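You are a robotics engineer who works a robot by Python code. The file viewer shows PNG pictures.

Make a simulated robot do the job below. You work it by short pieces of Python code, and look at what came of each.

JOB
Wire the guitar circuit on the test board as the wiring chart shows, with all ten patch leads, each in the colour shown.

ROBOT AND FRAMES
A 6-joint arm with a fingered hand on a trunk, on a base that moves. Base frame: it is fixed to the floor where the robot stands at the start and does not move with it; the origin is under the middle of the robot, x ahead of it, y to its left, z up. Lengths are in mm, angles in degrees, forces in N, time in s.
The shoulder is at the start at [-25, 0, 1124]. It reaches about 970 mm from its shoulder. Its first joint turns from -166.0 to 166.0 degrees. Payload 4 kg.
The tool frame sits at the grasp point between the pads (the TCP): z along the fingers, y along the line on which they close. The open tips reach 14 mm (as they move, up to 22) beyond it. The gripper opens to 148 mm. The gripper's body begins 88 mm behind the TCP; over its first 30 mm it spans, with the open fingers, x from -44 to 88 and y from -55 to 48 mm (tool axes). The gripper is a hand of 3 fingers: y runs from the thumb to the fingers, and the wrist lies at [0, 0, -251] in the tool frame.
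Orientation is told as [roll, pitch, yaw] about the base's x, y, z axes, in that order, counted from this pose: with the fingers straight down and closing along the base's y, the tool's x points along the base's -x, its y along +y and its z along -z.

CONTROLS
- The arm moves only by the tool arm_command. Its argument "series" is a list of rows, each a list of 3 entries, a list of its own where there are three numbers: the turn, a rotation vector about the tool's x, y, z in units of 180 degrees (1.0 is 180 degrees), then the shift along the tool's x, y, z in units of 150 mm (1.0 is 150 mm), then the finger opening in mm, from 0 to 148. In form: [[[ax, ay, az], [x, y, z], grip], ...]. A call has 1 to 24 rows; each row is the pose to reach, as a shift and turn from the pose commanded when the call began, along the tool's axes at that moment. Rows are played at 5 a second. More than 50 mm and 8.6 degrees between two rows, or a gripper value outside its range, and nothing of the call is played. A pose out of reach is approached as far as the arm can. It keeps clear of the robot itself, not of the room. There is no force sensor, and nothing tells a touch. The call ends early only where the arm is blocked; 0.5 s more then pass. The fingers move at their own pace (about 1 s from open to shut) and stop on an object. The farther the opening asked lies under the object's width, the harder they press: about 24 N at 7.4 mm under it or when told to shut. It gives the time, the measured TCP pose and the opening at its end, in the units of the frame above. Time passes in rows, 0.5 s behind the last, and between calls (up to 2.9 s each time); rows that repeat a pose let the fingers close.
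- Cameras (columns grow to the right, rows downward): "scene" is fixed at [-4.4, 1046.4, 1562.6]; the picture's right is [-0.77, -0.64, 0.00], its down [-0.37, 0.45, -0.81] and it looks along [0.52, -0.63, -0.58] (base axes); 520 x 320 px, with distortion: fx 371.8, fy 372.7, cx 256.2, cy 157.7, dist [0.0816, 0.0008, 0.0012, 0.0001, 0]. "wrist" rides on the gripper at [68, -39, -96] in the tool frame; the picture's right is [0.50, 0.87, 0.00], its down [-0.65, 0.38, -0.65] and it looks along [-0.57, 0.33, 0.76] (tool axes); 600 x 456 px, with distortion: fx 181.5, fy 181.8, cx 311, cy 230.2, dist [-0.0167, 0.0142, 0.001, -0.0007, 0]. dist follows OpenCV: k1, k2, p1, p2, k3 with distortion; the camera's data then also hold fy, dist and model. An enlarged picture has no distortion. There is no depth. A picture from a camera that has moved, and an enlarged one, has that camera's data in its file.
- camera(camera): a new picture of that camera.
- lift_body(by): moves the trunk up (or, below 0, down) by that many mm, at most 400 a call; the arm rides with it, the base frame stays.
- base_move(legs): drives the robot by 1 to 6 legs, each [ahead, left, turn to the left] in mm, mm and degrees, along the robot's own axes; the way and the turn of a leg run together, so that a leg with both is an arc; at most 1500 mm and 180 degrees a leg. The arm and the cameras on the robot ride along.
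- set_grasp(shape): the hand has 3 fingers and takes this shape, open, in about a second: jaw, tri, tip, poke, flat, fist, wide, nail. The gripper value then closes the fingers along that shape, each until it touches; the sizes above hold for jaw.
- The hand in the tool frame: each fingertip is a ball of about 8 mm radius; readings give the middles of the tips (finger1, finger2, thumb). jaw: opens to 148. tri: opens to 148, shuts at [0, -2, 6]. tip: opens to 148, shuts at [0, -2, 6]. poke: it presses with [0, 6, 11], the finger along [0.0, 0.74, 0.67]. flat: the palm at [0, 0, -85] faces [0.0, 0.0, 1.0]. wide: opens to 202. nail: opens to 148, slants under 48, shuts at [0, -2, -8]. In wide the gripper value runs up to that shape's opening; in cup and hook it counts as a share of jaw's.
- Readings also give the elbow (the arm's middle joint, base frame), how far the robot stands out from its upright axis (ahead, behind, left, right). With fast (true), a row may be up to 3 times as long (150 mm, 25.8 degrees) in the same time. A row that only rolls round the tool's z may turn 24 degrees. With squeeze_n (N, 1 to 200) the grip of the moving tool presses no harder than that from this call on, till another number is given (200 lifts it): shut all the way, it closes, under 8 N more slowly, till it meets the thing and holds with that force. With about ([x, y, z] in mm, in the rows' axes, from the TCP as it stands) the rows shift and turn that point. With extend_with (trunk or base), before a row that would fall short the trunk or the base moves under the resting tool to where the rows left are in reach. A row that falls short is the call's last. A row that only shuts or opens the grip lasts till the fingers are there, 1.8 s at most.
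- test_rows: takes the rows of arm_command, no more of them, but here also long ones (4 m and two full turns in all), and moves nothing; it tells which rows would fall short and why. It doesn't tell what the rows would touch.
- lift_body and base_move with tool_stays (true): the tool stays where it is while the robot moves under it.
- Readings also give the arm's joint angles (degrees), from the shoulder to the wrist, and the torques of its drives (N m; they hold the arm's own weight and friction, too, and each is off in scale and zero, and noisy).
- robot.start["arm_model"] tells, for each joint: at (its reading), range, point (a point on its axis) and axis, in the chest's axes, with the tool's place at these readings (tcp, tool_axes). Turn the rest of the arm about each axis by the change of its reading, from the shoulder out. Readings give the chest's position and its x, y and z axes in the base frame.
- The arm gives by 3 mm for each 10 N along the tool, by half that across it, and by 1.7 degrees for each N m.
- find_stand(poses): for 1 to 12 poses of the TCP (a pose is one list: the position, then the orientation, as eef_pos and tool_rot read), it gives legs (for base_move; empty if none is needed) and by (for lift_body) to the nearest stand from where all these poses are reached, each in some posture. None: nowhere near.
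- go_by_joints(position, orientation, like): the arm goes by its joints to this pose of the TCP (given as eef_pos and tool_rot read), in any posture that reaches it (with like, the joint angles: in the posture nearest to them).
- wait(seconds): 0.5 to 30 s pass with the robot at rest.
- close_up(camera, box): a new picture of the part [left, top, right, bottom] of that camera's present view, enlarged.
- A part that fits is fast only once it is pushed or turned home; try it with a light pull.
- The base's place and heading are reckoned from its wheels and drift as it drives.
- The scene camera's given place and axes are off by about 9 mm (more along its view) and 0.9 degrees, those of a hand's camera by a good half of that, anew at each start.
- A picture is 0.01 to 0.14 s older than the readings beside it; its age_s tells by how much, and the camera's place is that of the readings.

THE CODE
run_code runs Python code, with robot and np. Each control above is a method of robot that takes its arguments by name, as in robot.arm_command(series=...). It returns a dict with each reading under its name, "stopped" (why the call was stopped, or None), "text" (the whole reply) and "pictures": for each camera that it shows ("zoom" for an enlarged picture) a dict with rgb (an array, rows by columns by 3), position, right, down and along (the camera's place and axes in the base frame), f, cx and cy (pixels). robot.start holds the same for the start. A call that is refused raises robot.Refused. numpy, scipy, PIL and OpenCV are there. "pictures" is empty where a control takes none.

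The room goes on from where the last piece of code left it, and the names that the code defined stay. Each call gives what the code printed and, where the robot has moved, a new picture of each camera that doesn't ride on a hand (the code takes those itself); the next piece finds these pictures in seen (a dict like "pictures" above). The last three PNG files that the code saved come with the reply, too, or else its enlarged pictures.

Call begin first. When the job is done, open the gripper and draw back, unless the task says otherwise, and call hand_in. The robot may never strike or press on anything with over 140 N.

Request:
begin()

```text
The code runs in /workdir/runs/start0.
t: 0.0
eef_pos: [367.8, -182.1, 1190.8]
tool_rot: [0.0, 0.0, 0.0]
finger_gap: 148.0
shape: jaw
fingertips: [[70.4, 41.5, 6.1], [-70.4, 41.0, 6.4], [-0.8, -82.0, 6.1]]
joint angles: [27.8, 0.8, 0.0, 96.4, 3.7, 76.0, -118.5]
joint torques: [1.38, -12.16, 0.16, -8.33, -0.07, 0.09, -0.03]
elbow: [64.2, -22.0, 1488.2]
trunk travel left (down, up): [-274.0, 43.0]
robot x, y, heading: [-1.1, 3.6, 0.1]
stands out: [450.0, 279.0, 345.0, 273.0]
chest position: [-55.0, 0.5, 1127.8]
chest axes: [[0.991, 0.0, -0.1336], [0.0, 1.0, 0.0], [0.1336, 0.0, 0.991]]
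at 0 s; pictures: scene
```

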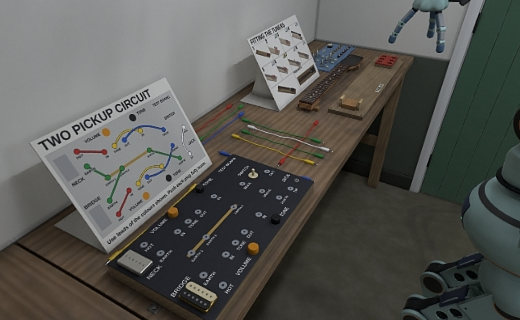

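```python
import json
from PIL import Image
print({k:v for k,v in robot.start.items() if k not in ('pictures','text')})
def save(p,name):
    Image.fromarray(p['rgb']).save(name)
r=robot.close_up(camera='scene',box=[20,70,220,260]); print(r['text']); p=r['pictures']['zoom']; save(p,'chart.png'); print(p['rgb'].shape, {k:v for k,v in p.items() if k!='rgb'})
r=robot.close_up(camera='scene',box=[100,140,325,320]); save(r['pictures']['zoom'],'board.png')
r=robot.close_up(camera='scene',box=[180,85,340,185]); save(r['pictures']['zoom'],'leads.png')
```

```text
{'stopped': None, 't': 0.0, 'eef_pos': [367.8, -182.1, 1190.8], 'tool_rot': [0.0, 0.0, 0.0], 'finger_gap': 148.0, 'shape': 'jaw', 'fingertips': [[70.4, 41.5, 6.1], [-70.4, 41.0, 6.4], [-0.8, -82.0, 6.1]], 'joint angles': [27.8, 0.8, 0.0, 96.4, 3.7, 76.0, -118.5], 'joint torques': [1.38, -12.16, 0.16, -8.33, -0.07, 0.09, -0.03], 'elbow': [64.2, -22.0, 1488.2], 'trunk travel left (down, up)': [-274.0, 43.0], 'robot x, y, heading': [-1.1, 3.6, 0.1], 'stands out': [450.0, 279.0, 345.0, 273.0], 'chest position': [-55.0, 0.5, 1127.8], 'chest axes': [[0.991, 0.0, -0.1336], [0.0, 1.0, 0.0], [0.1336, 0.0, 0.991]], 'arm_model': {'at': [27.79, 0.8, 0.0, 96.44, 3.7, 75.95, -118.48], 'range': [[-164.0, 164.0], [-84.0, 118.0], [0.0, 0.0], [2.0, 147.0], [-164.0, 164.0], [-115.0, 115.0], [-172.0, 172.0]], 'point': [[30.0, 0.0, -167.5], [30.0, 0.0, 0.0], [31.4, -0.7, 112.3], [68.2, -20.2, 373.8], [169.5, -73.5, 397.6], [375.8, -182.2, 368.0], [385.2, -182.2, 298.7]], 'axis': [[0.0, 0.0, -1.0], [0.4662, 0.8847, 0.0], [0.0, 0.0, 0.0], [0.4662, 0.8847, 0.0], [0.8776, -0.4625, -0.1259], [0.4724, 0.8791, 0.0639], [0.1343, -0.0001, -0.9909]], 'slides': [False, False, False, False, False, False, False], 'tcp': [409.5, -182.2, 119.6], 'tool_axes':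 [[-0.9909, -0.0001, -0.1343], [-0.0001, 1.0, -0.0001], [0.1343, -0.0001, -0.9909]]}}
1.70 times; it has an f, cx and cy of its own
(321, 520, 3) {'position': array([  -4.4, 1046.4, 1562.6]), 'right': array([-0.7691, -0.6391,  0.    ]), 'down': array([-0.3707,  0.446 , -0.8147]), 'along': array([ 0.5207, -0.6266, -0.5799]), 'f': 633.5, 'cx': 443.6, 'cy': 148.4, 'age_s': 0.066}
at 0 s; pictures: chart.png, board.png, leads.png
```

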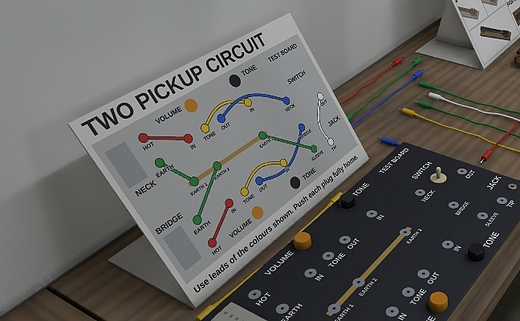

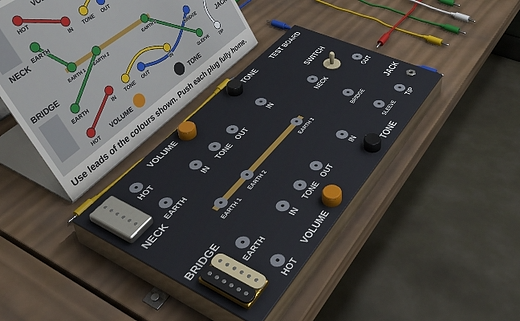

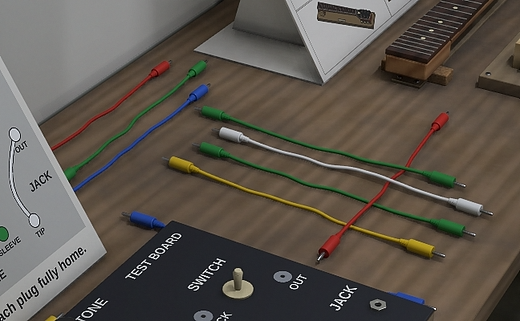

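```python
r=robot.close_up(camera='scene',box=[50,130,150,230]); save(r['pictures']['zoom'],'chart.png')
r=robot.close_up(camera='scene',box=[110,95,210,195]); save(r['pictures']['zoom'],'chart2.png')
r=robot.camera(camera='wrist'); save(r['pictures']['wrist'],'w.png'); print(r['text']); print({k:v for k,v in r['pictures']['wrist'].items() if k!='rgb'})
```

```text
taken
{'position': array([ 300.3, -223.1, 1289. ]), 'right': array([-4.996e-01,  8.663e-01,  2.000e-04]), 'down': array([0.6556, 0.3781, 0.6536]), 'along': array([ 0.5661,  0.3266, -0.7569]), 'f': 181.5, 'cx': 311.0, 'cy': 230.2, 'fy': 181.8, 'dist': array([-0.0167,  0.0142,  0.001 , -0.0007,  0.    ]), 'model': 'radial', 'age_s': 0.029}
at 0 s; pictures: chart.png, chart2.png, w.png
```

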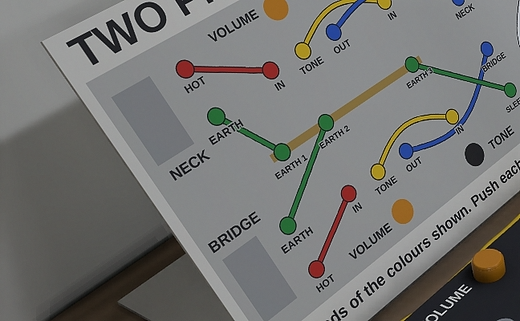

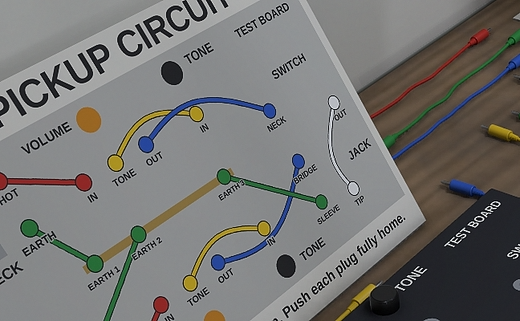

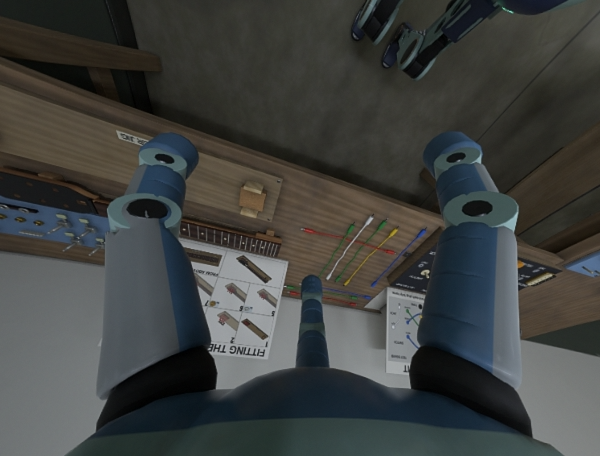

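```python
import time, datetime, cv2
from scipy.spatial.transform import Rotation as Rot
R0=np.diag([-1.,1,-1])
def rpy2R(rpy): return Rot.from_euler('xyz',rpy,degrees=True).as_matrix()@R0
def R2rpy(R): return Rot.from_matrix(R@R0.T).as_euler('xyz',degrees=True)
def Kd(p):
    K=np.array([[p['f'],0,p['cx']],[0,p.get('fy',p['f']),p['cy']],[0,0,1.]])
    d=np.array(p.get('dist',np.zeros(5)),float)
    return K,d
def camR(p): return np.stack([p['right'],p['down'],p['along']],1)
def ray(p,uv):
    K,d=Kd(p)
    x=cv2.undistortPoints(np.array([[uv]],float),K,d)[0,0]
    v=camR(p)@np.array([x[0],x[1],1]); return np.array(p['position'],float),v/np.linalg.norm(v)
def proj(p,X):
    K,d=Kd(p); X=np.atleast_2d(np.array(X,float))
    Xc=(X-p['position'])@camR(p)
    return cv2.projectPoints(Xc,np.zeros(3),np.zeros(3),K,d)[0][:,0]
def onz(p,uv,z):
    o,v=ray(p,uv); return o+v*(z-o[2])/v[2]
def tri(obs):
    A=np.zeros((3,3));b=np.zeros(3)
    rs=[ray(p,uv) for p,uv in obs]
    for o,v in rs:
        M=np.eye(3)-np.outer(v,v);A+=M;b+=M@o
    X=np.linalg.solve(A,b)
    return X,[float(np.linalg.norm(np.cross(X-o,v))) for o,v in rs]
np.set_printoptions(precision=1,suppress=True,linewidth=160)
S=robot.start['pictures']['scene']; W=r['pictures']['wrist']
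print({k:v for k,v in S.items() if k!='rgb'})
for a,b in [((317,122),(306,230)),((281,163),(394,254)),((311,163),(393,233)),((236,136),(336,288))]:
    print(tri([(S,a),(W,b)]))
for uv in [(107,262),(213,318),(313,181),(232,153)]:
    print(onz(S,uv,850),onz(S,uv,900))
```

```text
{'position': array([  -4.4, 1046.4, 1562.6]), 'right': array([-0.8, -0.6,  0. ]), 'down': array([-0.4,  0.4, -0.8]), 'along': array([ 0.5, -0.6, -0.6]), 'f': 371.8, 'cx': 256.2, 'cy': 157.7, 'fy': 372.7, 'dist': array([0.1, 0. , 0. , 0. , 0. ]), 'model': 'radial', 'age_s': 0.066}
(array([617.3, -53.4, 855.5]), [11.446095800470033, 11.446095800470179])
(array([555.7, 258.7, 865. ]), [9.954042448810252, 9.95404244881023])
(array([489.2, 189.1, 857.7]), [11.785494289540297, 11.785494289540296])
(array([810.2, 201.9, 857.4]), [27.749001752319135, 27.749001752319145])
[635.9 822.3 850. ] [591. 838. 900.]
[343.9 765.  850. ] [319.5 784.8 900. ]
[425.4 259.8 850. ] [395.2 315.  900. ]
[715.4 307.5 850. ] [664.9 359.4 900. ]
at 0 s; pictures: none, as the robot has not moved
```

```python
last=dict(robot.start)
def upd(r):
    global last
    last=r; return r
def pose(): return np.array(last['eef_pos'],float), rpy2R(last['tool_rot'])
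def grip(g,n=1,**k):
    global G
    G=g
    return upd(robot.arm_command(series=[[[0,0,0],[0,0,0],g]]*n,**k))
G=148
ims=[]
for sh in ['jaw','tip','tri','nail']:
    r=upd(robot.set_grasp(shape=sh)); print(sh,r['finger_gap'],r['fingertips'])
    for g in [80,48,30,20,10,0]:
        r=grip(g); print('  ',g,r['finger_gap'],r['fingertips'],list(r['pictures'].keys()))
        if g==20: ims.append(robot.camera(camera='wrist')['pictures']['wrist']['rgb'])
Image.fromarray(np.vstack([np.hstack(ims[:2]),np.hstack(ims[2:])])).save('a.png')
print(r['text'])
```

```text
jaw 148.0 [[70.4, 41.5, 6.1], [-70.4, 41.0, 6.4], [-0.8, -82.0, 6.1]]
   80 77.7 [[40.1, 22.8, 5.8], [-40.1, 23.1, 6.4], [-0.3, -47.3, 5.5]] []
   48 45.5 [[24.7, 13.0, 4.7], [-24.3, 14.5, 5.1], [0.0, -28.5, 4.5]] []
   30 28.7 [[19.2, 11.2, 5.6], [-19.9, 10.5, 5.7], [-0.7, -21.5, 6.0]] []
   20 18.1 [[12.7, 7.2, 5.9], [-13.0, 6.8, 5.2], [-0.3, -17.7, 6.2]] []
   10 9.9 [[5.7, 3.1, 2.8], [-5.7, 2.7, 3.1], [0.2, -9.3, 4.2]] []
   0 0.0 [[6.4, 3.1, 5.8], [-5.5, 2.6, 6.5], [0.3, -6.9, 6.2]] []
tip 137.0 [[64.5, 36.5, 8.8], [-63.6, 36.9, 9.7], [-0.4, -79.3, 6.4]]
   80 80.3 [[40.0, 24.8, 5.7], [-40.6, 23.8, 6.1], [-0.2, -49.7, 6.7]] []
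   48 46.2 [[25.1, 14.6, 5.3], [-25.4, 15.0, 5.7], [0.7, -30.4, 5.1]] []
   30 28.5 [[16.9, 9.8, 4.7], [-16.8, 10.3, 5.6], [-0.2, -21.0, 5.3]] []
   20 18.8 [[14.0, 7.8, 4.6], [-13.9, 9.1, 5.5], [0.0, -16.6, 5.5]] []
   10 10.4 [[9.7, 5.8, 4.5], [-10.2, 5.9, 4.9], [0.3, -11.7, 5.2]] []
   0 0.0 [[6.2, 2.2, 6.1], [-6.0, 3.4, 6.9], [-0.2, -7.2, 6.3]] []
tri 138.5 [[66.2, 38.3, 7.1], [-66.5, 37.7, 8.0], [0.3, -75.7, 7.5]]
   80 79.6 [[41.4, 23.4, 5.6], [-41.8, 24.3, 6.7], [0.4, -49.1, 6.4]] []
   48 44.7 [[22.4, 13.0, 4.8], [-21.3, 13.7, 3.6], [-0.3, -28.1, 3.9]] []
   30 29.4 [[17.3, 8.7, 5.3], [-17.4, 8.8, 5.2], [-0.3, -21.4, 4.8]] []
   20 18.8 [[8.7, 5.3, 3.0], [-9.1, 5.4, 2.6], [-0.4, -14.5, 4.2]] []
   10 10.1 [[8.0, 4.2, 4.3], [-7.9, 4.3, 3.9], [0.4, -9.8, 4.2]] []
   0 0.0 [[5.7, 2.7, 5.9], [-5.1, 2.9, 6.3], [-0.6, -6.2, 6.3]] []
nail 141.4 [[67.1, 39.1, 7.8], [-67.1, 38.7, 8.0], [-0.8, -77.1, 9.5]]
   80 79.4 [[41.3, 24.5, 6.0], [-40.6, 24.6, 5.8], [0.0, -48.8, 5.9]] []
   48 48.6 [[26.9, 15.8, -7.6], [-26.6, 15.7, -7.6], [0.1, -31.5, -6.2]] []
   30 29.5 [[19.3, 11.4, -8.8], [-19.6, 11.2, -9.0], [0.2, -23.1, -9.0]] []
   20 19.5 [[14.3, 8.1, -9.0], [-13.4, 7.3, -8.4], [-0.1, -16.7, -8.3]] []
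   10 9.5 [[11.5, 5.7, -7.8], [-11.5, 5.6, -7.6], [-0.4, -13.1, -8.4]] []
   0 0.0 [[4.7, 2.9, -8.4], [-6.6, 2.9, -9.2], [-0.3, -6.1, -8.7]] []
t: 33.5
eef_pos: [367.8, -182.1, 1190.8]
tool_rot: [0.0, 0.0, 0.0]
finger_gap: 0.0
shape: nail
fingertips: [[4.7, 2.9, -8.4], [-6.6, 2.9, -9.2], [-0.3, -6.1, -8.7]]
joint angles: [27.8, 0.8, 0.0, 96.4, 3.7, 76.0, -118.5]
joint torques: [1.54, -12.45, 0.11, -7.99, -0.1, 0.1, -0.01]
elbow: [64.2, -22.0, 1488.2]
joints allow a turn about the tool's z of: [290.0, -50.0]
trunk travel left (down, up): [-274.0, 43.0]
robot x, y, heading: [-1.1, 3.6, 0.1]
stands out: [425.0, 279.0, 345.0, 260.0]
chest position: [-55.0, 0.5, 1127.8]
chest axes: [[0.991, 0.0, -0.1336], [0.0, 1.0, 0.0], [0.1336, 0.0, 0.991]]
at 33 s; pictures: scene, a.png
```

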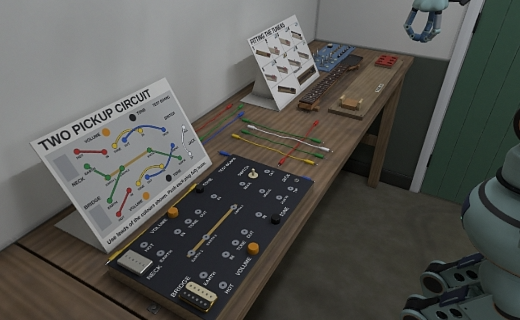

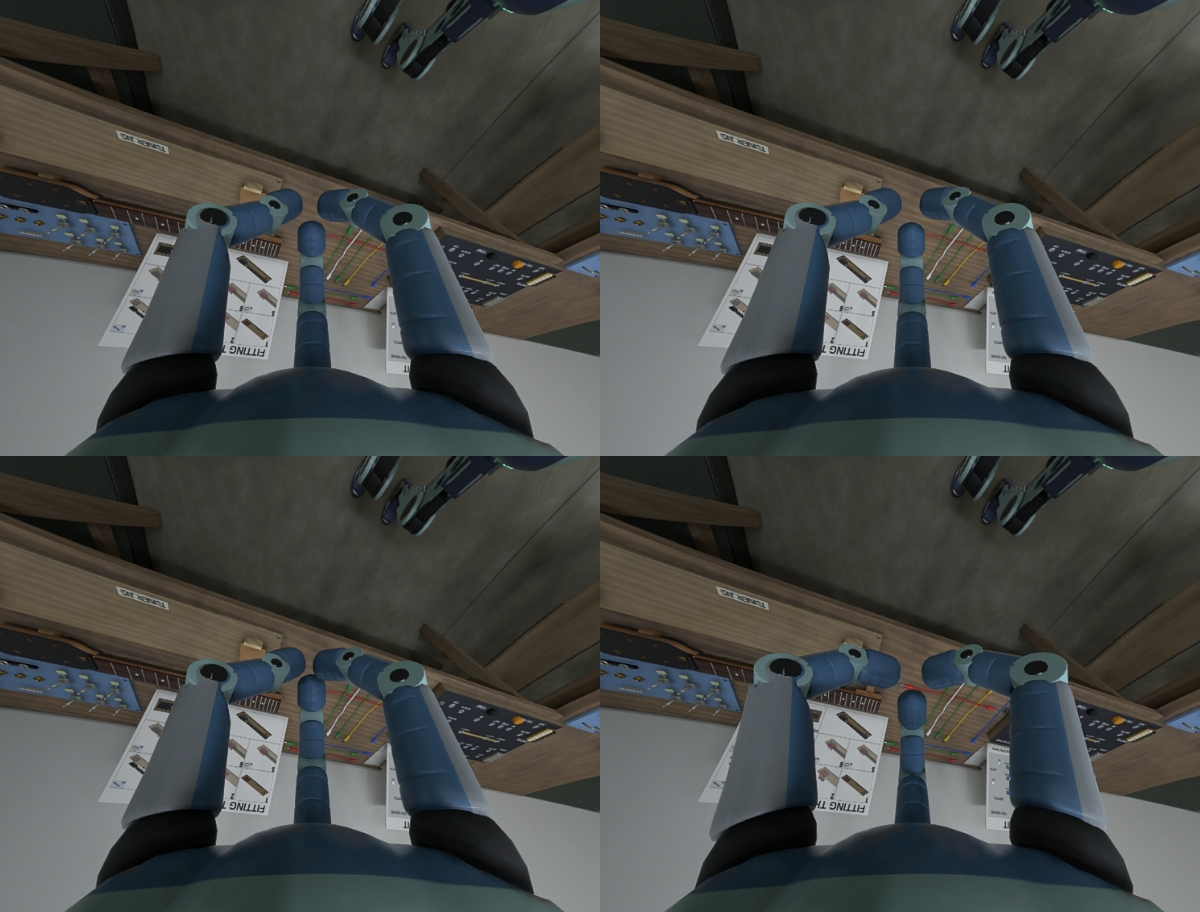

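```python
r=upd(robot.set_grasp(shape='jaw')); r=grip(16,3); print(r['fingertips'])
a=robot.close_up(camera='scene',box=[380,0,480,62])['pictures']['zoom']; save(a,'a.png')
a=robot.close_up(camera='scene',box=[300,120,520,320])['pictures']['zoom']; save(a,'b.png')
a=robot.close_up(camera='wrist',box=[180,130,440,330])['pictures']['zoom']; save(a,'c.png'); print(a['rgb'].shape)
for P in [[[520,550,950,0,0,0]],[[700,700,950,0,0,0],[450,350,950,0,0,0],[450,750,950,0,0,0]]]:
    print(robot.find_stand(poses=P)['text'])
```

```text
[[14.1, 8.1, 6.4], [-13.9, 9.3, 5.9], [0.1, -16.7, 6.3]]
(453, 600, 3)
legs: [[150.0, 150.0, 0.0]]
by: 0.0
legs: [[225.0, 450.0, 0.0]]
by: 0.0
at 38 s; pictures: scene, a.png, b.png, c.png
```

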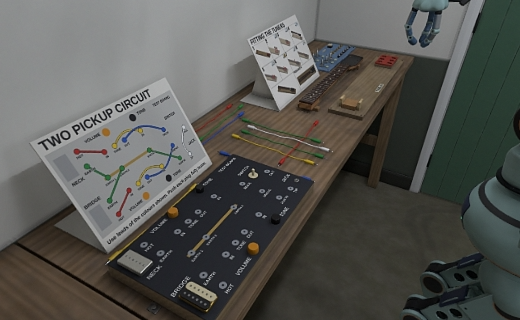

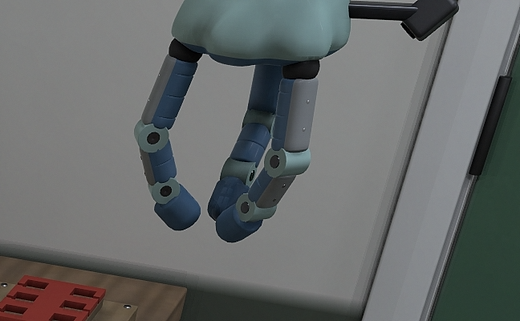

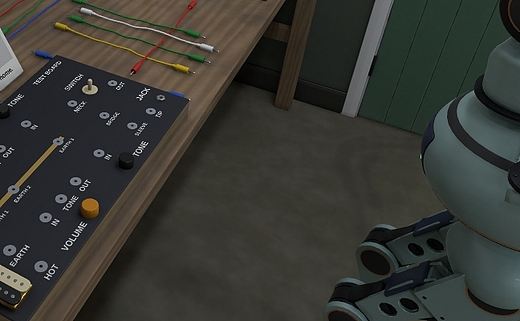

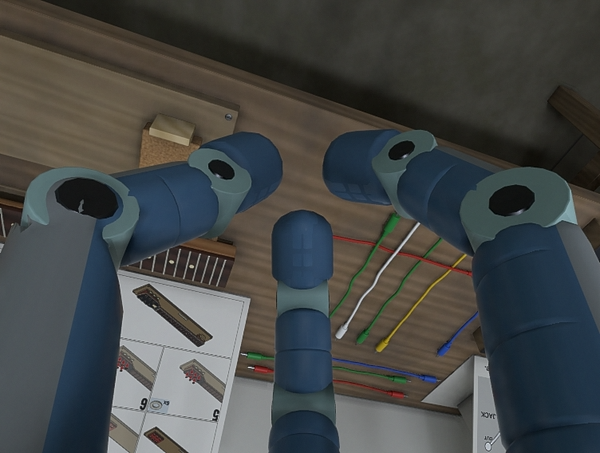

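```python
def rows_to(p0,Rr0,way,step=40,astep=7.5):
    """way: list of (p,R,g); returns absolute poses list"""
    out=[];pc,Rc=p0,Rr0
    for p,R,g in way:
        p=np.array(p,float)
        rv=Rot.from_matrix(Rc.T@R).as_rotvec()
        n=max(1,int(np.ceil(max(np.linalg.norm(p-pc)/step,np.degrees(np.linalg.norm(rv))/astep))))
        for i in range(1,n+1):
            out.append((pc+(p-pc)*i/n,Rc@Rot.from_rotvec(rv*i/n).as_matrix(),g))
        pc,Rc=p,R
    return out
def rel(p0,Rr0,ps):
    return [[(Rot.from_matrix(Rr0.T@R).as_rotvec()/np.pi).tolist(),(Rr0.T@(p-p0)/150).tolist(),float(g)] for p,R,g in ps]
def path(way,step=40,astep=7.5,verbose=True,**k):
    global G
    p0,Rr0=pose()
    way=[(w[0],w[1],(w[2] if len(w)>2 and w[2] is not None else G)) for w in way]
    ps=rows_to(p0,Rr0,way,step,astep)
    while ps:
        ch,ps=ps[:24],ps[24:]
        r=upd(robot.arm_command(series=rel(p0,Rr0,ch),**k)); G=ch[-1][2]
        p0,Rr0=ch[-1][0],ch[-1][1]
        pm,Rm=pose(); e=np.linalg.norm(pm-p0); ea=np.degrees(Rot.from_matrix(Rm.T@Rr0).magnitude())
        if r['stopped'] or e>6 or ea>3:
            print('!! stop',r['stopped'],'err',pm-p0,round(ea,1)); print(r['text']); return False
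    if verbose: print('at',last['eef_pos'],last['tool_rot'],'gap',last['finger_gap'],'q',last['joint angles'])
    return True
def move(p=None,R=None,g=None,**k):
    p0,Rr0=pose()
    return path([(p0 if p is None else p,Rr0 if R is None else R,g)],**k)
def test(way):
    p0,Rr0=pose()
    return robot.test_rows(series=rel(p0,Rr0,[(np.array(w[0],float),w[1],G) for w in way]))['text']
def wcam():
    p=robot.camera(camera='wrist')['pictures']['wrist']; p['tcp']=pose(); return p
def zoom(box,cam='wrist'):
    p=robot.close_up(camera=cam,box=[int(round(x)) for x in box])['pictures']['zoom']; p['tcp']=pose(); return p
r=grip(148)
r=upd(robot.base_move(legs=[[0,380,0]])); print(r['text'])
w=wcam(); save(w,'w.png')
```

```text
t: 42.9
eef_pos: [366.7, 196.2, 1192.5]
tool_rot: [0.0, 0.0, -0.1]
finger_gap: 146.9
shape: jaw
fingertips: [[70.6, 40.6, 6.1], [-70.7, 40.7, 5.5], [-0.4, -81.9, 6.2]]
joint angles: [27.8, 0.8, 0.0, 96.4, 3.7, 75.9, -118.5]
joint torques: [1.58, -12.11, -0.06, -8.4, 0.01, 0.09, -0.07]
elbow: [65.3, 358.4, 1488.9]
trunk travel left (down, up): [-274.0, 43.0]
robot x, y, heading: [-1.2, 375.4, 0.0]
stands out: [450.0, 279.0, 345.0, 273.0]
chest position: [-52.6, 380.2, 1127.2]
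chest axes: [[0.991, -0.0026, -0.1336], [0.0026, 1.0, -0.0001], [0.1336, -0.0002, 0.991]]
at 43 s; pictures: scene, w.png
```

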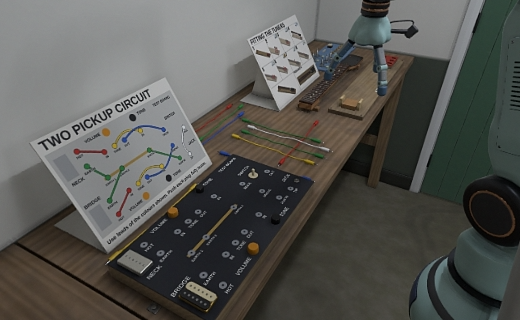

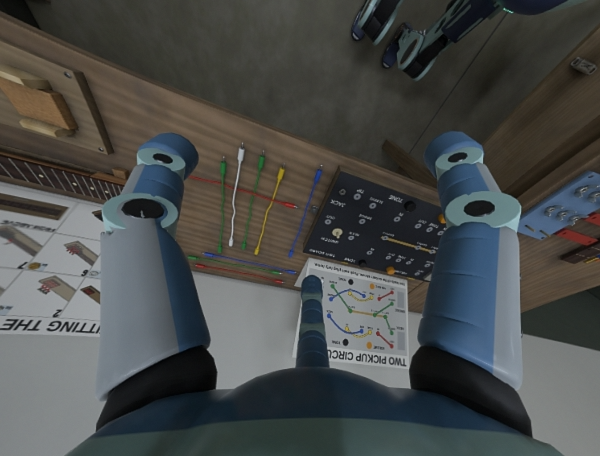

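```python
AM=robot.start['arm_model']
from scipy.optimize import least_squares
JI=[0,1,3,4,5,6]
_ax=np.array(AM['axis']);_pt=np.array(AM['point']);_at=np.array(AM['at']);_rg=np.array(AM['range'])
def chest(): return np.array(last['chest position']),np.array(last['chest axes']).T
def fk(q,ch=None,pts=False):
    cp,cR=ch or chest()
    R=np.eye(3);t=np.zeros(3);P=[]
    for j in JI:
        a=_ax[j]/np.linalg.norm(_ax[j])
        P.append(cp+cR@(R@_pt[j]+t))
        Rj=Rot.from_rotvec(a*np.radians(q[j]-_at[j])).as_matrix()
        t=t+R@(_pt[j]-Rj@_pt[j]);R=R@Rj
    p=cp+cR@(R@np.array(AM['tcp'])+t);Rt=cR@R@np.array(AM['tool_axes']).T
    return (p,Rt,P) if pts else (p,Rt)
print(fk(last['joint angles']),pose())
def ik(p,R,q0=None,ch=None):
    q0=np.array(last['joint angles'] if q0 is None else q0,float)
    def f(x):
        q=q0.copy();q[JI]=x
        pp,RR=fk(q,ch); return np.r_[pp-p,200*Rot.from_matrix(R.T@RR).as_rotvec()]
    s=least_squares(f,np.clip(q0[JI],_rg[JI,0]+.01,_rg[JI,1]-.01),bounds=(_rg[JI,0],_rg[JI,1]))
    q=q0.copy();q[JI]=s.x
    return q,float(np.linalg.norm(s.fun))
def ortho(p,z,xr,yr,s=1.0):
    # picture: up = +x, left = +y
    xs=np.arange(xr[1],xr[0],-s);ys=np.arange(yr[1],yr[0],-s)
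    X,Y=np.meshgrid(xs,ys,indexing='ij')
    P=np.stack([X,Y,np.full_like(X,z,dtype=float)],-1).reshape(-1,3)
    Xc=(P-p['position'])@camR(p)
    K,d=Kd(p); x=Xc[:,0]/Xc[:,2];y=Xc[:,1]/Xc[:,2];r2=x*x+y*y
    rad=1+d[0]*r2+d[1]*r2*r2
    u=K[0,0]*(x*rad+2*d[2]*x*y+d[3]*(r2+2*x*x))+K[0,2];v=K[1,1]*(y*rad+d[2]*(r2+2*y*y)+2*d[3]*x*y)+K[1,2]
    u[Xc[:,2]<=0]=-1e4
    return cv2.remap(p['rgb'],u.reshape(X.shape).astype('f4'),v.reshape(X.shape).astype('f4'),cv2.INTER_CUBIC)
def grid(im,xr,yr,s,st=50):
    im=im.copy()
    for x in range(int(np.ceil(xr[0]/st)*st),int(xr[1])+1,st):
        v=int((xr[1]-x)/s);cv2.line(im,(0,v),(8,v),(255,255,0),1);cv2.putText(im,str(x),(10,v+4),0,.35,(255,255,0),1)
        for y in range(int(np.ceil(yr[0]/st)*st),int(yr[1])+1,st):
            u=int((yr[1]-y)/s);cv2.drawMarker(im,(u,v),(0,255,255),0,4)
    for y in range(int(np.ceil(yr[0]/st)*st),int(yr[1])+1,st):
        u=int((yr[1]-y)/s);cv2.putText(im,str(y),(u-10,10),0,.35,(255,255,0),1)
    return im
def sv(im,n): Image.fromarray(im).save(n)
xr,yr=(250,950),(-150,950)
sv(grid(ortho(S,860,xr,yr),xr,yr,1),'a.png'); sv(grid(ortho(w,860,xr,yr),xr,yr,1),'b.png')
```

```text
(array([ 369.1,  196.7, 1191.3]), array([[-1.,  0.,  0.],
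       [ 0.,  1., -0.],
       [-0., -0., -1.]])) (array([ 366.7,  196.2, 1192.5]), array([[-1.,  0.,  0.],
       [ 0.,  1.,  0.],
       [ 0.,  0., -1.]]))
at 43 s; pictures: a.png, b.png
```

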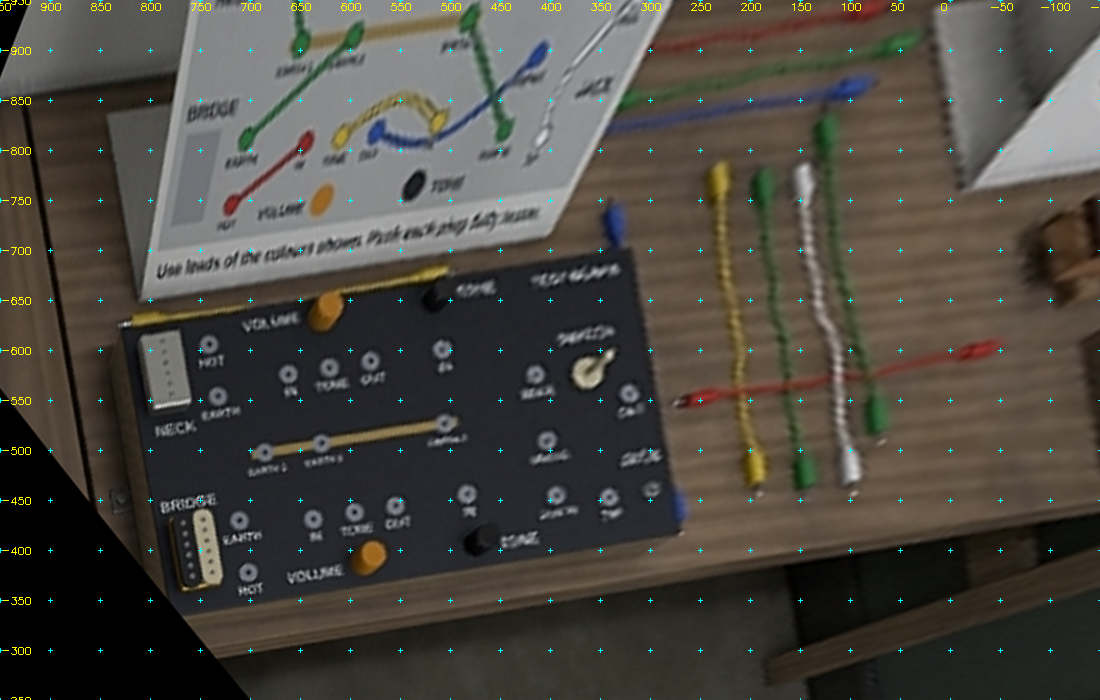

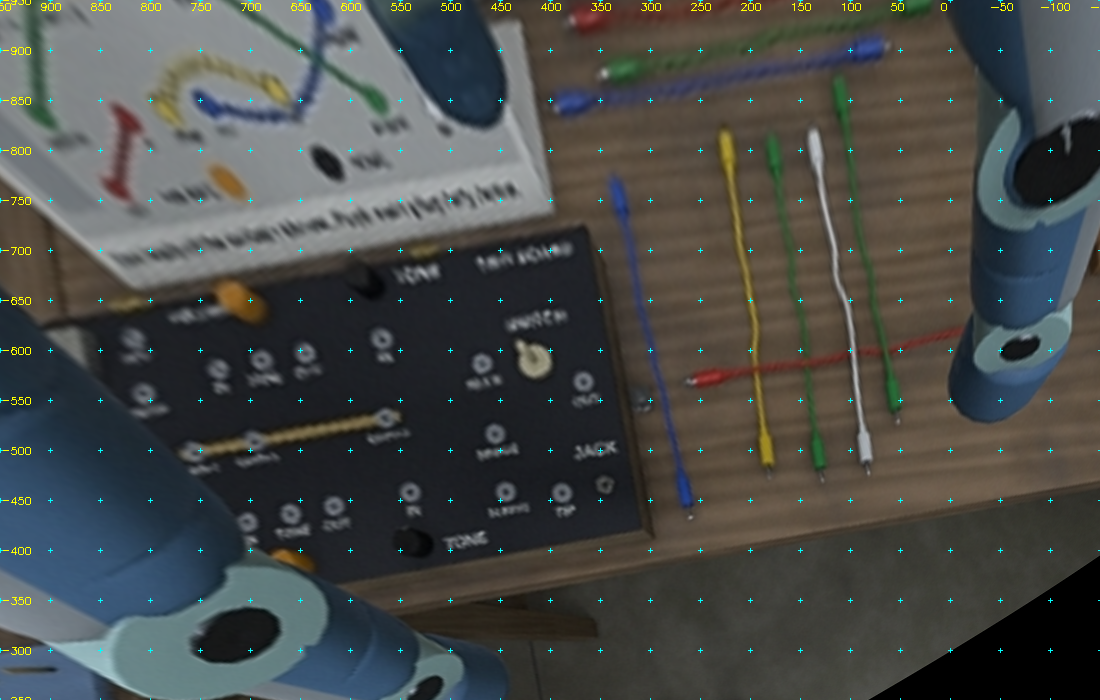

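```python
r=upd(robot.base_move(legs=[[80,0,9]])); print(r['text'])
def Rz(a): return Rot.from_euler('z',a,degrees=True).as_matrix()
def Rx(a): return Rot.from_euler('x',a,degrees=True).as_matrix()
def Ry(a): return Rot.from_euler('y',a,degrees=True).as_matrix()
def camdown(yaw,tilt):
    # camera looks toward azimuth yaw; tilt = pitch of the fingers back toward the camera side
    return Rz(yaw)@Ry(tilt)@Rz(-30)@R0
for P in [(430,450,1060),(420,650,1060),(500,200,1060)]:
    print(P,ik(np.array(P),camdown(9,15)))
move((430,450,1080),camdown(9,15))
w=wcam(); save(w,'w.png')
```

```text
t: 44.5
eef_pos: [471.2, 261.9, 1192.2]
tool_rot: [-0.1, -0.1, 9.0]
finger_gap: 146.9
shape: jaw
fingertips: [[70.6, 40.6, 6.1], [-70.7, 40.7, 5.5], [-0.4, -81.9, 6.2]]
joint angles: [27.8, 0.8, 0.0, 96.4, 3.7, 76.0, -118.5]
joint torques: [1.7, -12.56, 0.28, -8.11, -0.06, 0.1, -0.04]
elbow: [147.5, 377.2, 1487.6]
trunk travel left (down, up): [-274.0, 43.0]
robot x, y, heading: [83.1, 384.8, 8.6]
stands out: [449.0, 279.0, 345.0, 273.0]
chest position: [25.5, 376.6, 1128.0]
chest axes: [[0.9796, 0.1507, -0.1332], [-0.152, 0.9884, 0.0], [0.1316, 0.0202, 0.9911]]
(430, 450, 1060) (array([ -1.5,   8.9,   0. , 109. ,   0.1,  69.5, -58.8]), 3.0975326265602925e-13)
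(420, 650, 1060) (array([-25.6,  18.5,   0. ,  95.2,   3.3,  73. , -35.8]), 7.337357392002212e-12)
(500, 200, 1060) (array([ 28.7,  22.3,   0. ,  89.3,  -3.7,  74.8, -87.8]), 1.4045024383484196e-13)
at [432.3, 450.4, 1080.7] [-7.8, 13.2, -21.8] gap 146.6 q [-1.4, 7.6, 0.0, 107.1, 0.1, 72.9, -58.9]
at 46 s; pictures: scene, w.png
```

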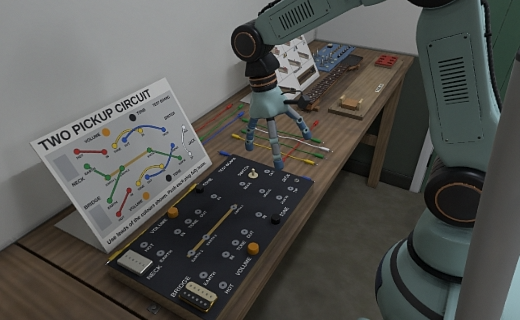

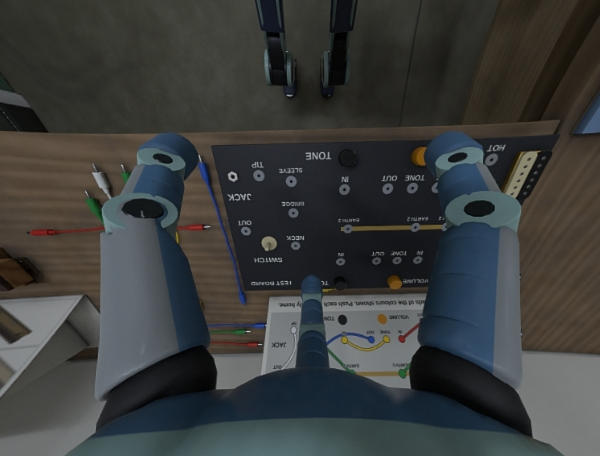

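```python
def hires(box=(150,30,470,300),k=4,cam='wrist'):
    l,t,rr,b=[int(x) for x in box]
    W0,H0=(600,456) if cam=='wrist' else (520,320)
    tw,th=W0/k,H0/k
    base=robot.camera(camera=cam)['pictures'][cam]
    f=base['f']*k; cx=(base['cx']-l+.5)*k-.5; cy=(base['cy']-t+.5)*k-.5
    Wd,Hd=int((rr-l)*k),int((b-t)*k)
    out=np.zeros((Hd,Wd,3),np.float32);wt=np.zeros((Hd,Wd),np.float32)
    nx=max(1,int(np.ceil((rr-l-8)/(tw-8))));ny=max(1,int(np.ceil((b-t-8)/(th-8))))
    for j in range(ny):
        for i in range(nx):
            x0=l+(rr-l-tw)*(i/(nx-1) if nx>1 else .5);y0=t+(b-t-th)*(j/(ny-1) if ny>1 else .5)
            x0=min(max(x0,0),W0-tw);y0=min(max(y0,0),H0-th)
            z=zoom([x0,y0,x0+tw,y0+th],cam)
            s=f/z['f'];M=np.array([[s,0,cx-s*z['cx']],[0,s,cy-s*z['cy']]])
            h,w_=z['rgb'].shape[:2]
            m=np.minimum.outer(np.minimum(np.arange(h),np.arange(h)[::-1]),np.minimum(np.arange(w_),np.arange(w_)[::-1])).astype('f4').clip(0,20)
            mm=cv2.warpAffine(m,M,(Wd,Hd))
            out+=cv2.warpAffine(z['rgb'],M,(Wd,Hd),flags=cv2.INTER_CUBIC).astype('f4')*mm[...,None];wt+=mm
    im=(out/np.maximum(wt,1e-6)[...,None]).clip(0,255).astype('u1')
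    return dict(rgb=im,position=base['position'],right=base['right'],down=base['down'],along=base['along'],f=f,cx=cx,cy=cy,tcp=pose(),tips=last['fingertips'])
t0=time.time()
H=[hires((170,110,570,320),3)]
print(time.time()-t0)
save(H[0],'a.png')
move((400,640,1060),camdown(9,15))
H.append(hires((100,60,500,320),3)); save(H[1],'b.png')
print(last['t'])
```

```text
4.4321324825286865
at [399.8, 638.8, 1060.1] [-7.5, 12.7, -22.2] gap 146.6 q [-26.0, 14.9, 0.0, 100.7, 3.3, 70.8, -35.2]
47.6
at 48 s; pictures: scene, a.png, b.png
```

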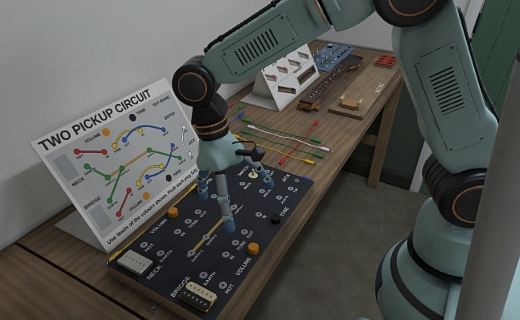

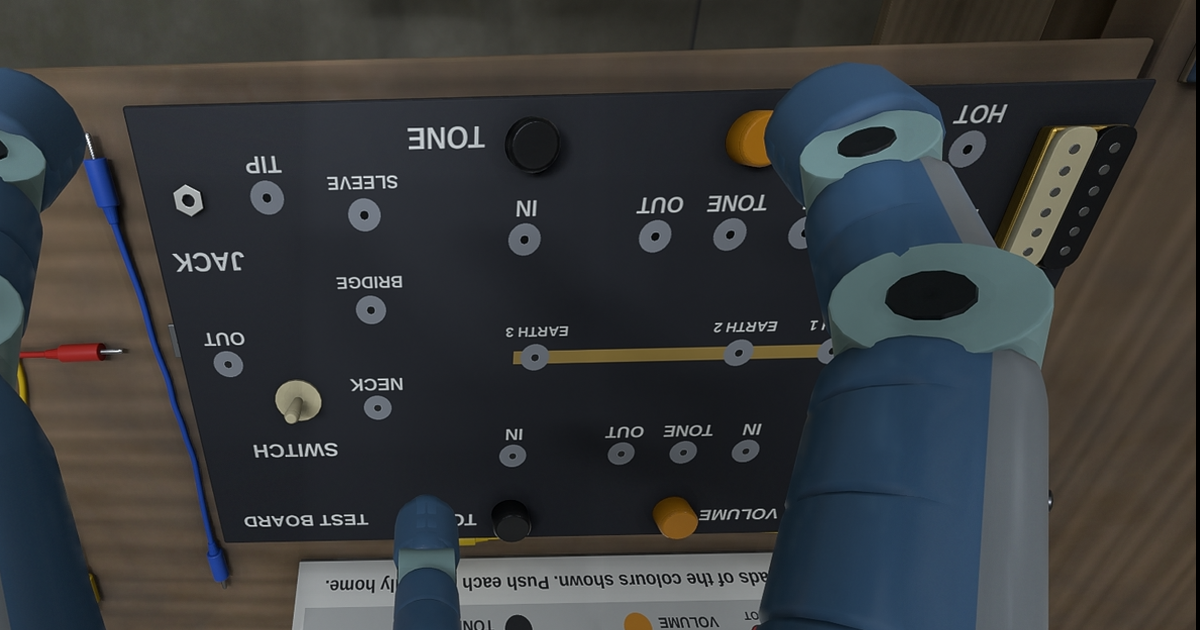

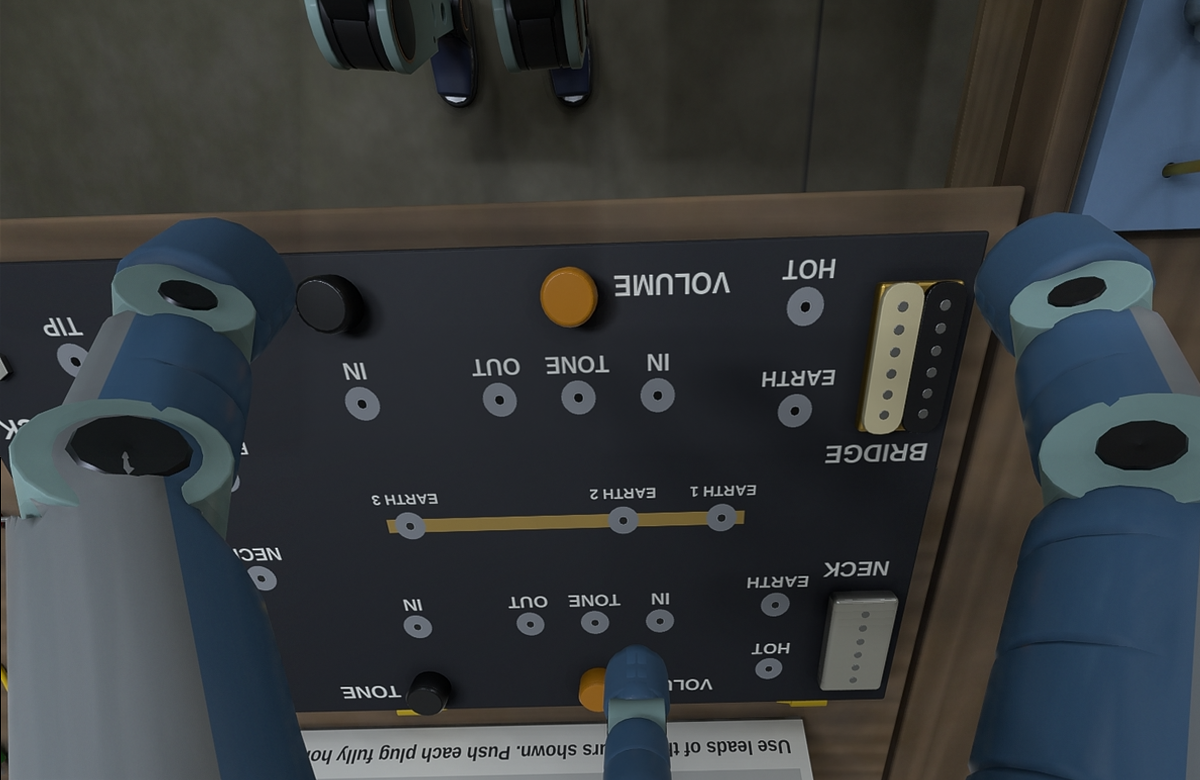

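```python
o0={'TIP':(267,198),'SLEEVE':(364,215),'SWB':(371,310),'SWN':(377,407),'SWO':(228,364),'BTI':(524,239),'BVO':(655,236),'BVT':(730,234),'E3':(535,357),'E2':(738,352),'NTI':(512,455),'NVO':(621,453),'NVT':(683,452),'NVI':(745,450),'BH':(967,149)}
o1={'BTI':(362,403),'BVO':(499,399),'BVT':(578,397),'BVI':(657,395),'BE':(795,410),'BH':(805,306),'E3':(410,525),'E2':(623,520),'E1':(721,517),'NTI':(417,626),'NVO':(530,623),'NVT':(595,622),'NVI':(659,621),'NE':(775,604),'NH':(768,668)}
zs=[]
for k in o0:
    if k in o1:
        X,e=tri([(H[0],o0[k]),(H[1],o1[k])]);zs.append(X[2]);print(k,X,np.array(e))
zb=np.mean(zs);print(zb)
SK={k:onz(H[0],v,zb) for k,v in o0.items()}
SK.update({k:onz(H[1],v,zb) for k,v in o1.items() if k not in SK})
for k in SK: print(k,SK[k])
print('chart bottom',onz(H[0],(300,562),860),onz(H[1],(803,720),860))
print('chart top scene', tri([(S,(165,78)),(W,(387,373))]))
```

```text
BTI [441.1 504.5 902.4] [0.7 0.7]
BVO [428.5 573.1 902.6] [0.6 0.6]
BVT [421.4 612.3 902.4] [0.7 0.7]
E3 [507.6 527.1 903.4] [0.7 0.7]
E2 [486.5 644.6 902.3] [0.9 0.9]
NTI [578.  529.6 903.5] [0.9 0.9]
NVO [565.3 598.3 903.5] [0.7 0.7]
NVT [558.7 637.7 903. ] [0.8 0.8]
NVI [551.1 676.3 903.6] [1.2 1.2]
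BH [362.5 713.3 901.3] [0.6 0.6]
902.8054555682799
TIP [440.6 368.2 902.8]
SLEEVE [441.3 418.6 902.8]
SWB [493.1 428.3 902.8]
SWN [555.5 439.3 902.8]
SWO [540.1 348.7 902.8]
BTI [440.4 504.3 902.8]
BVO [427.9 572.8 902.8]
BVT [420.7 611.8 902.8]
E3 [507.2 527.1 902.8]
E2 [485.4 643.8 902.8]
NTI [577.3 529.4 902.8]
NVO [564.9 598.3 902.8]
NVT [557.9 637.4 902.8]
NVI [550.2 676.1 902.8]
BH [362.  711.8 902.8]
BVI [414.9 651.6 902.8]
BE [411.8 722.3 902.8]
E1 [477.1 698.6 902.8]
NE [529.9 744.1 902.8]
NH [579.4 752.9 902.8]
chart bottom [737.  394.2 860. ] [663.3 813.6 860. ]
chart top scene (array([ 865.2,  422.4, 1122.8]), [9.076543946692658, 9.076543946692498])
at 48 s; pictures: none, as the robot has not moved
```

```python
def patch(p,X,h=16,s=0.2):
    return ortho(p,X[2],(X[0]-h,X[0]+h),(X[1]-h,X[1]+h),s)
def find_sock(p,X,h=18,s=0.2,dbg=False):
    im=patch(p,X,h,s).astype(float)
    g=im.mean(2); sat=(im.max(2)-im.min(2))/(im.max(2)+1)
    n=g.shape[0]
    # template search : ring 3..7.5 bright, hole dark
    yy,xx=np.mgrid[-55:56,-55:56]*s; rr=np.hypot(xx,yy)
    T=((rr>2.2)&(rr<8)).astype('f4')
    gg=np.where(sat<0.3,g,np.percentile(g,25)).astype('f4')
    c=cv2.matchTemplate(gg,T,cv2.TM_CCOEFF_NORMED)
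    _,mx,_,loc=cv2.minMaxLoc(c); u,v=loc[0]+55,loc[1]+55
    # refine on the hole
    Y,Xg=np.mgrid[:g.shape[0],:g.shape[1]]
    for it in range(3):
        d=np.hypot(Xg-u,Y-v)*s
        ring=np.median(g[(d>3.5)&(d<6)]); wgt=np.clip((ring-g)/ring-0.12,0,0.5)*(d<3.6)
        if wgt.sum()<1: return None
        u,v=(wgt*Xg).sum()/wgt.sum(),(wgt*Y).sum()/wgt.sum()
    ok=g[(d>3.5)&(d<6)].std()/ring
    P=np.array([X[0]+h-v*s,X[1]+h-u*s,X[2]])
    return P,mx,ok
for k in SK:
    a=find_sock(H[1],SK[k]); print(k,None if a is None else (a[0]-SK[k],round(a[1],2),round(a[2],2)))
views=[((470,600,1000),camdown(9,20)),((470,480,990),camdown(60,10)),((500,560,1040),camdown(-60,10)),((520,520,1020),camdown(-150,20))]
for P,R in views: print(ik(np.array(P),R))
```

```text
TIP (array([ 1.4, -0.7,  0. ]), 0.72, np.float64(0.08))
SLEEVE None
SWB None
SWN (array([ 2.7, -0.5,  0. ]), 0.86, np.float64(0.08))
SWO None
BTI (array([1.7, 0.3, 0. ]), 0.87, np.float64(0.01))
BVO (array([1.5, 0.5, 0. ]), 0.88, np.float64(0.01))
BVT (array([1.5, 0.7, 0. ]), 0.87, np.float64(0.01))
E3 (array([ 2.1, -0.3,  0. ]), 0.88, np.float64(0.01))
E2 (array([2.1, 1. , 0. ]), 0.86, np.float64(0.01))
NTI (array([ 2.9, -0.1,  0. ]), 0.87, np.float64(0.01))
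NVO (array([2.6, 0.1, 0. ]), 0.87, np.float64(0.01))
NVT (array([2.3, 0.3, 0. ]), 0.86, np.float64(0.01))
NVI (array([2.7, 1. , 0. ]), 0.87, np.float64(0.01))
BH (array([1.1, 1.2, 0. ]), 0.87, np.float64(0.01))
BVI (array([0. , 0.1, 0. ]), 0.87, np.float64(0.01))
BE (array([ 0.3, -0.2,  0. ]), 0.87, np.float64(0.01))
E1 (array([0.3, 0.1, 0. ]), 0.88, np.float64(0.02))
NE (array([ 0.4, -0. ,  0. ]), 0.87, np.float64(0.02))
NH (array([0.3, 0.2, 0. ]), 0.86, np.float64(0.01))
(array([-16.8,  27.8,   0. ,  90.9,   3.6,  73.2, -44.9]), 2.4228091133241592e-12)
(array([ -8.9,  15.6,   0. , 111.5,  -9.9,  53.2, -95.8]), 2.5936909973672283e-13)
(array([ -8.5,  15.2,   0. , 102.3,  10.2,  57.6,  11.5]), 2.60948648993186e-13)
(array([ -5.2,   7. ,   0. , 121.1,  11.2,  25.4,  94.5]), 2.517430339190832e-13)
at 48 s; pictures: none, as the robot has not moved
```

```python
for P,R in views:
    move(P,R); upd(robot.wait(seconds=0.5)); H.append(hires((110,20,510,320),3))
sv(np.vstack([np.hstack([h['rgb'][::2,::2] for h in H[2:4]]),np.hstack([h['rgb'][::2,::2] for h in H[4:6]])]),'a.png')
OB=[]
for i,h in enumerate(H):
    n=0
    for k in SK:
        a=find_sock(h,SK[k],h=22)
        if a is not None and a[1]>0.8 and a[2]<0.04:
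            OB.append((i,k,proj(h,a[0])[0]));n+=1; d=a[0]-SK[k]
    print(i,n,d)
```

```text
at [470.8, 603.7, 998.4] [-10.1, 17.3, -22.3] gap 146.6 q [-16.8, 28.3, 0.0, 90.3, 3.8, 73.3, -45.0]
at [469.2, 477.5, 990.6] [-4.8, 8.6, 29.4] gap 146.6 q [-8.5, 15.5, 0.0, 111.5, -9.5, 53.2, -96.3]
at [499.3, 560.2, 1040.4] [-5.2, 8.3, -90.5] gap 146.6 q [-8.7, 15.3, 0.0, 102.0, 9.9, 57.8, 12.1]
at [520.7, 519.0, 1021.1] [-10.7, 17.3, 178.6] gap 146.6 q [-5.0, 7.0, 0.0, 121.1, 12.1, 25.3, 93.4]
0 14 [0.6 0.5 0. ]
1 15 [0.3 0.2 0. ]
code11:18: RuntimeWarning: divide by zero encountered in divide
  ring=np.median(g[(d>3.5)&(d<6)]); wgt=np.clip((ring-g)/ring-0.12,0,0.5)*(d<3.6)
code11:18: RuntimeWarning: invalid value encountered in divide
  ring=np.median(g[(d>3.5)&(d<6)]); wgt=np.clip((ring-g)/ring-0.12,0,0.5)*(d<3.6)
numpy/_core/fromnumeric.py:3860: RuntimeWarning: Mean of empty slice.
  return _methods._mean(a, axis=axis, dtype=dtype,
numpy/_core/_methods.py:144: RuntimeWarning: invalid value encountered in scalar divide
  ret = ret.dtype.type(ret / rcount)
numpy/_core/_methods.py:222: RuntimeWarning: Degrees of freedom <= 0 for slice
  ret = _var(a, axis=axis, dtype=dtype, out=out, ddof=ddof,
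numpy/_core/_methods.py:180: RuntimeWarning: invalid value encountered in divide
  arrmean = um.true_divide(arrmean, div, out=arrmean,
numpy/_core/_methods.py:214: RuntimeWarning: invalid value encountered in scalar divide
  ret = ret.dtype.type(ret / rcount)
2 12 [-0.3  0.6  0. ]
3 16 [ 1.1 -3.1  0. ]
4 16 [1.1 2.3 0. ]
5 11 [ 4.4 -0.   0. ]
at 59 s; pictures: scene, a.png
```

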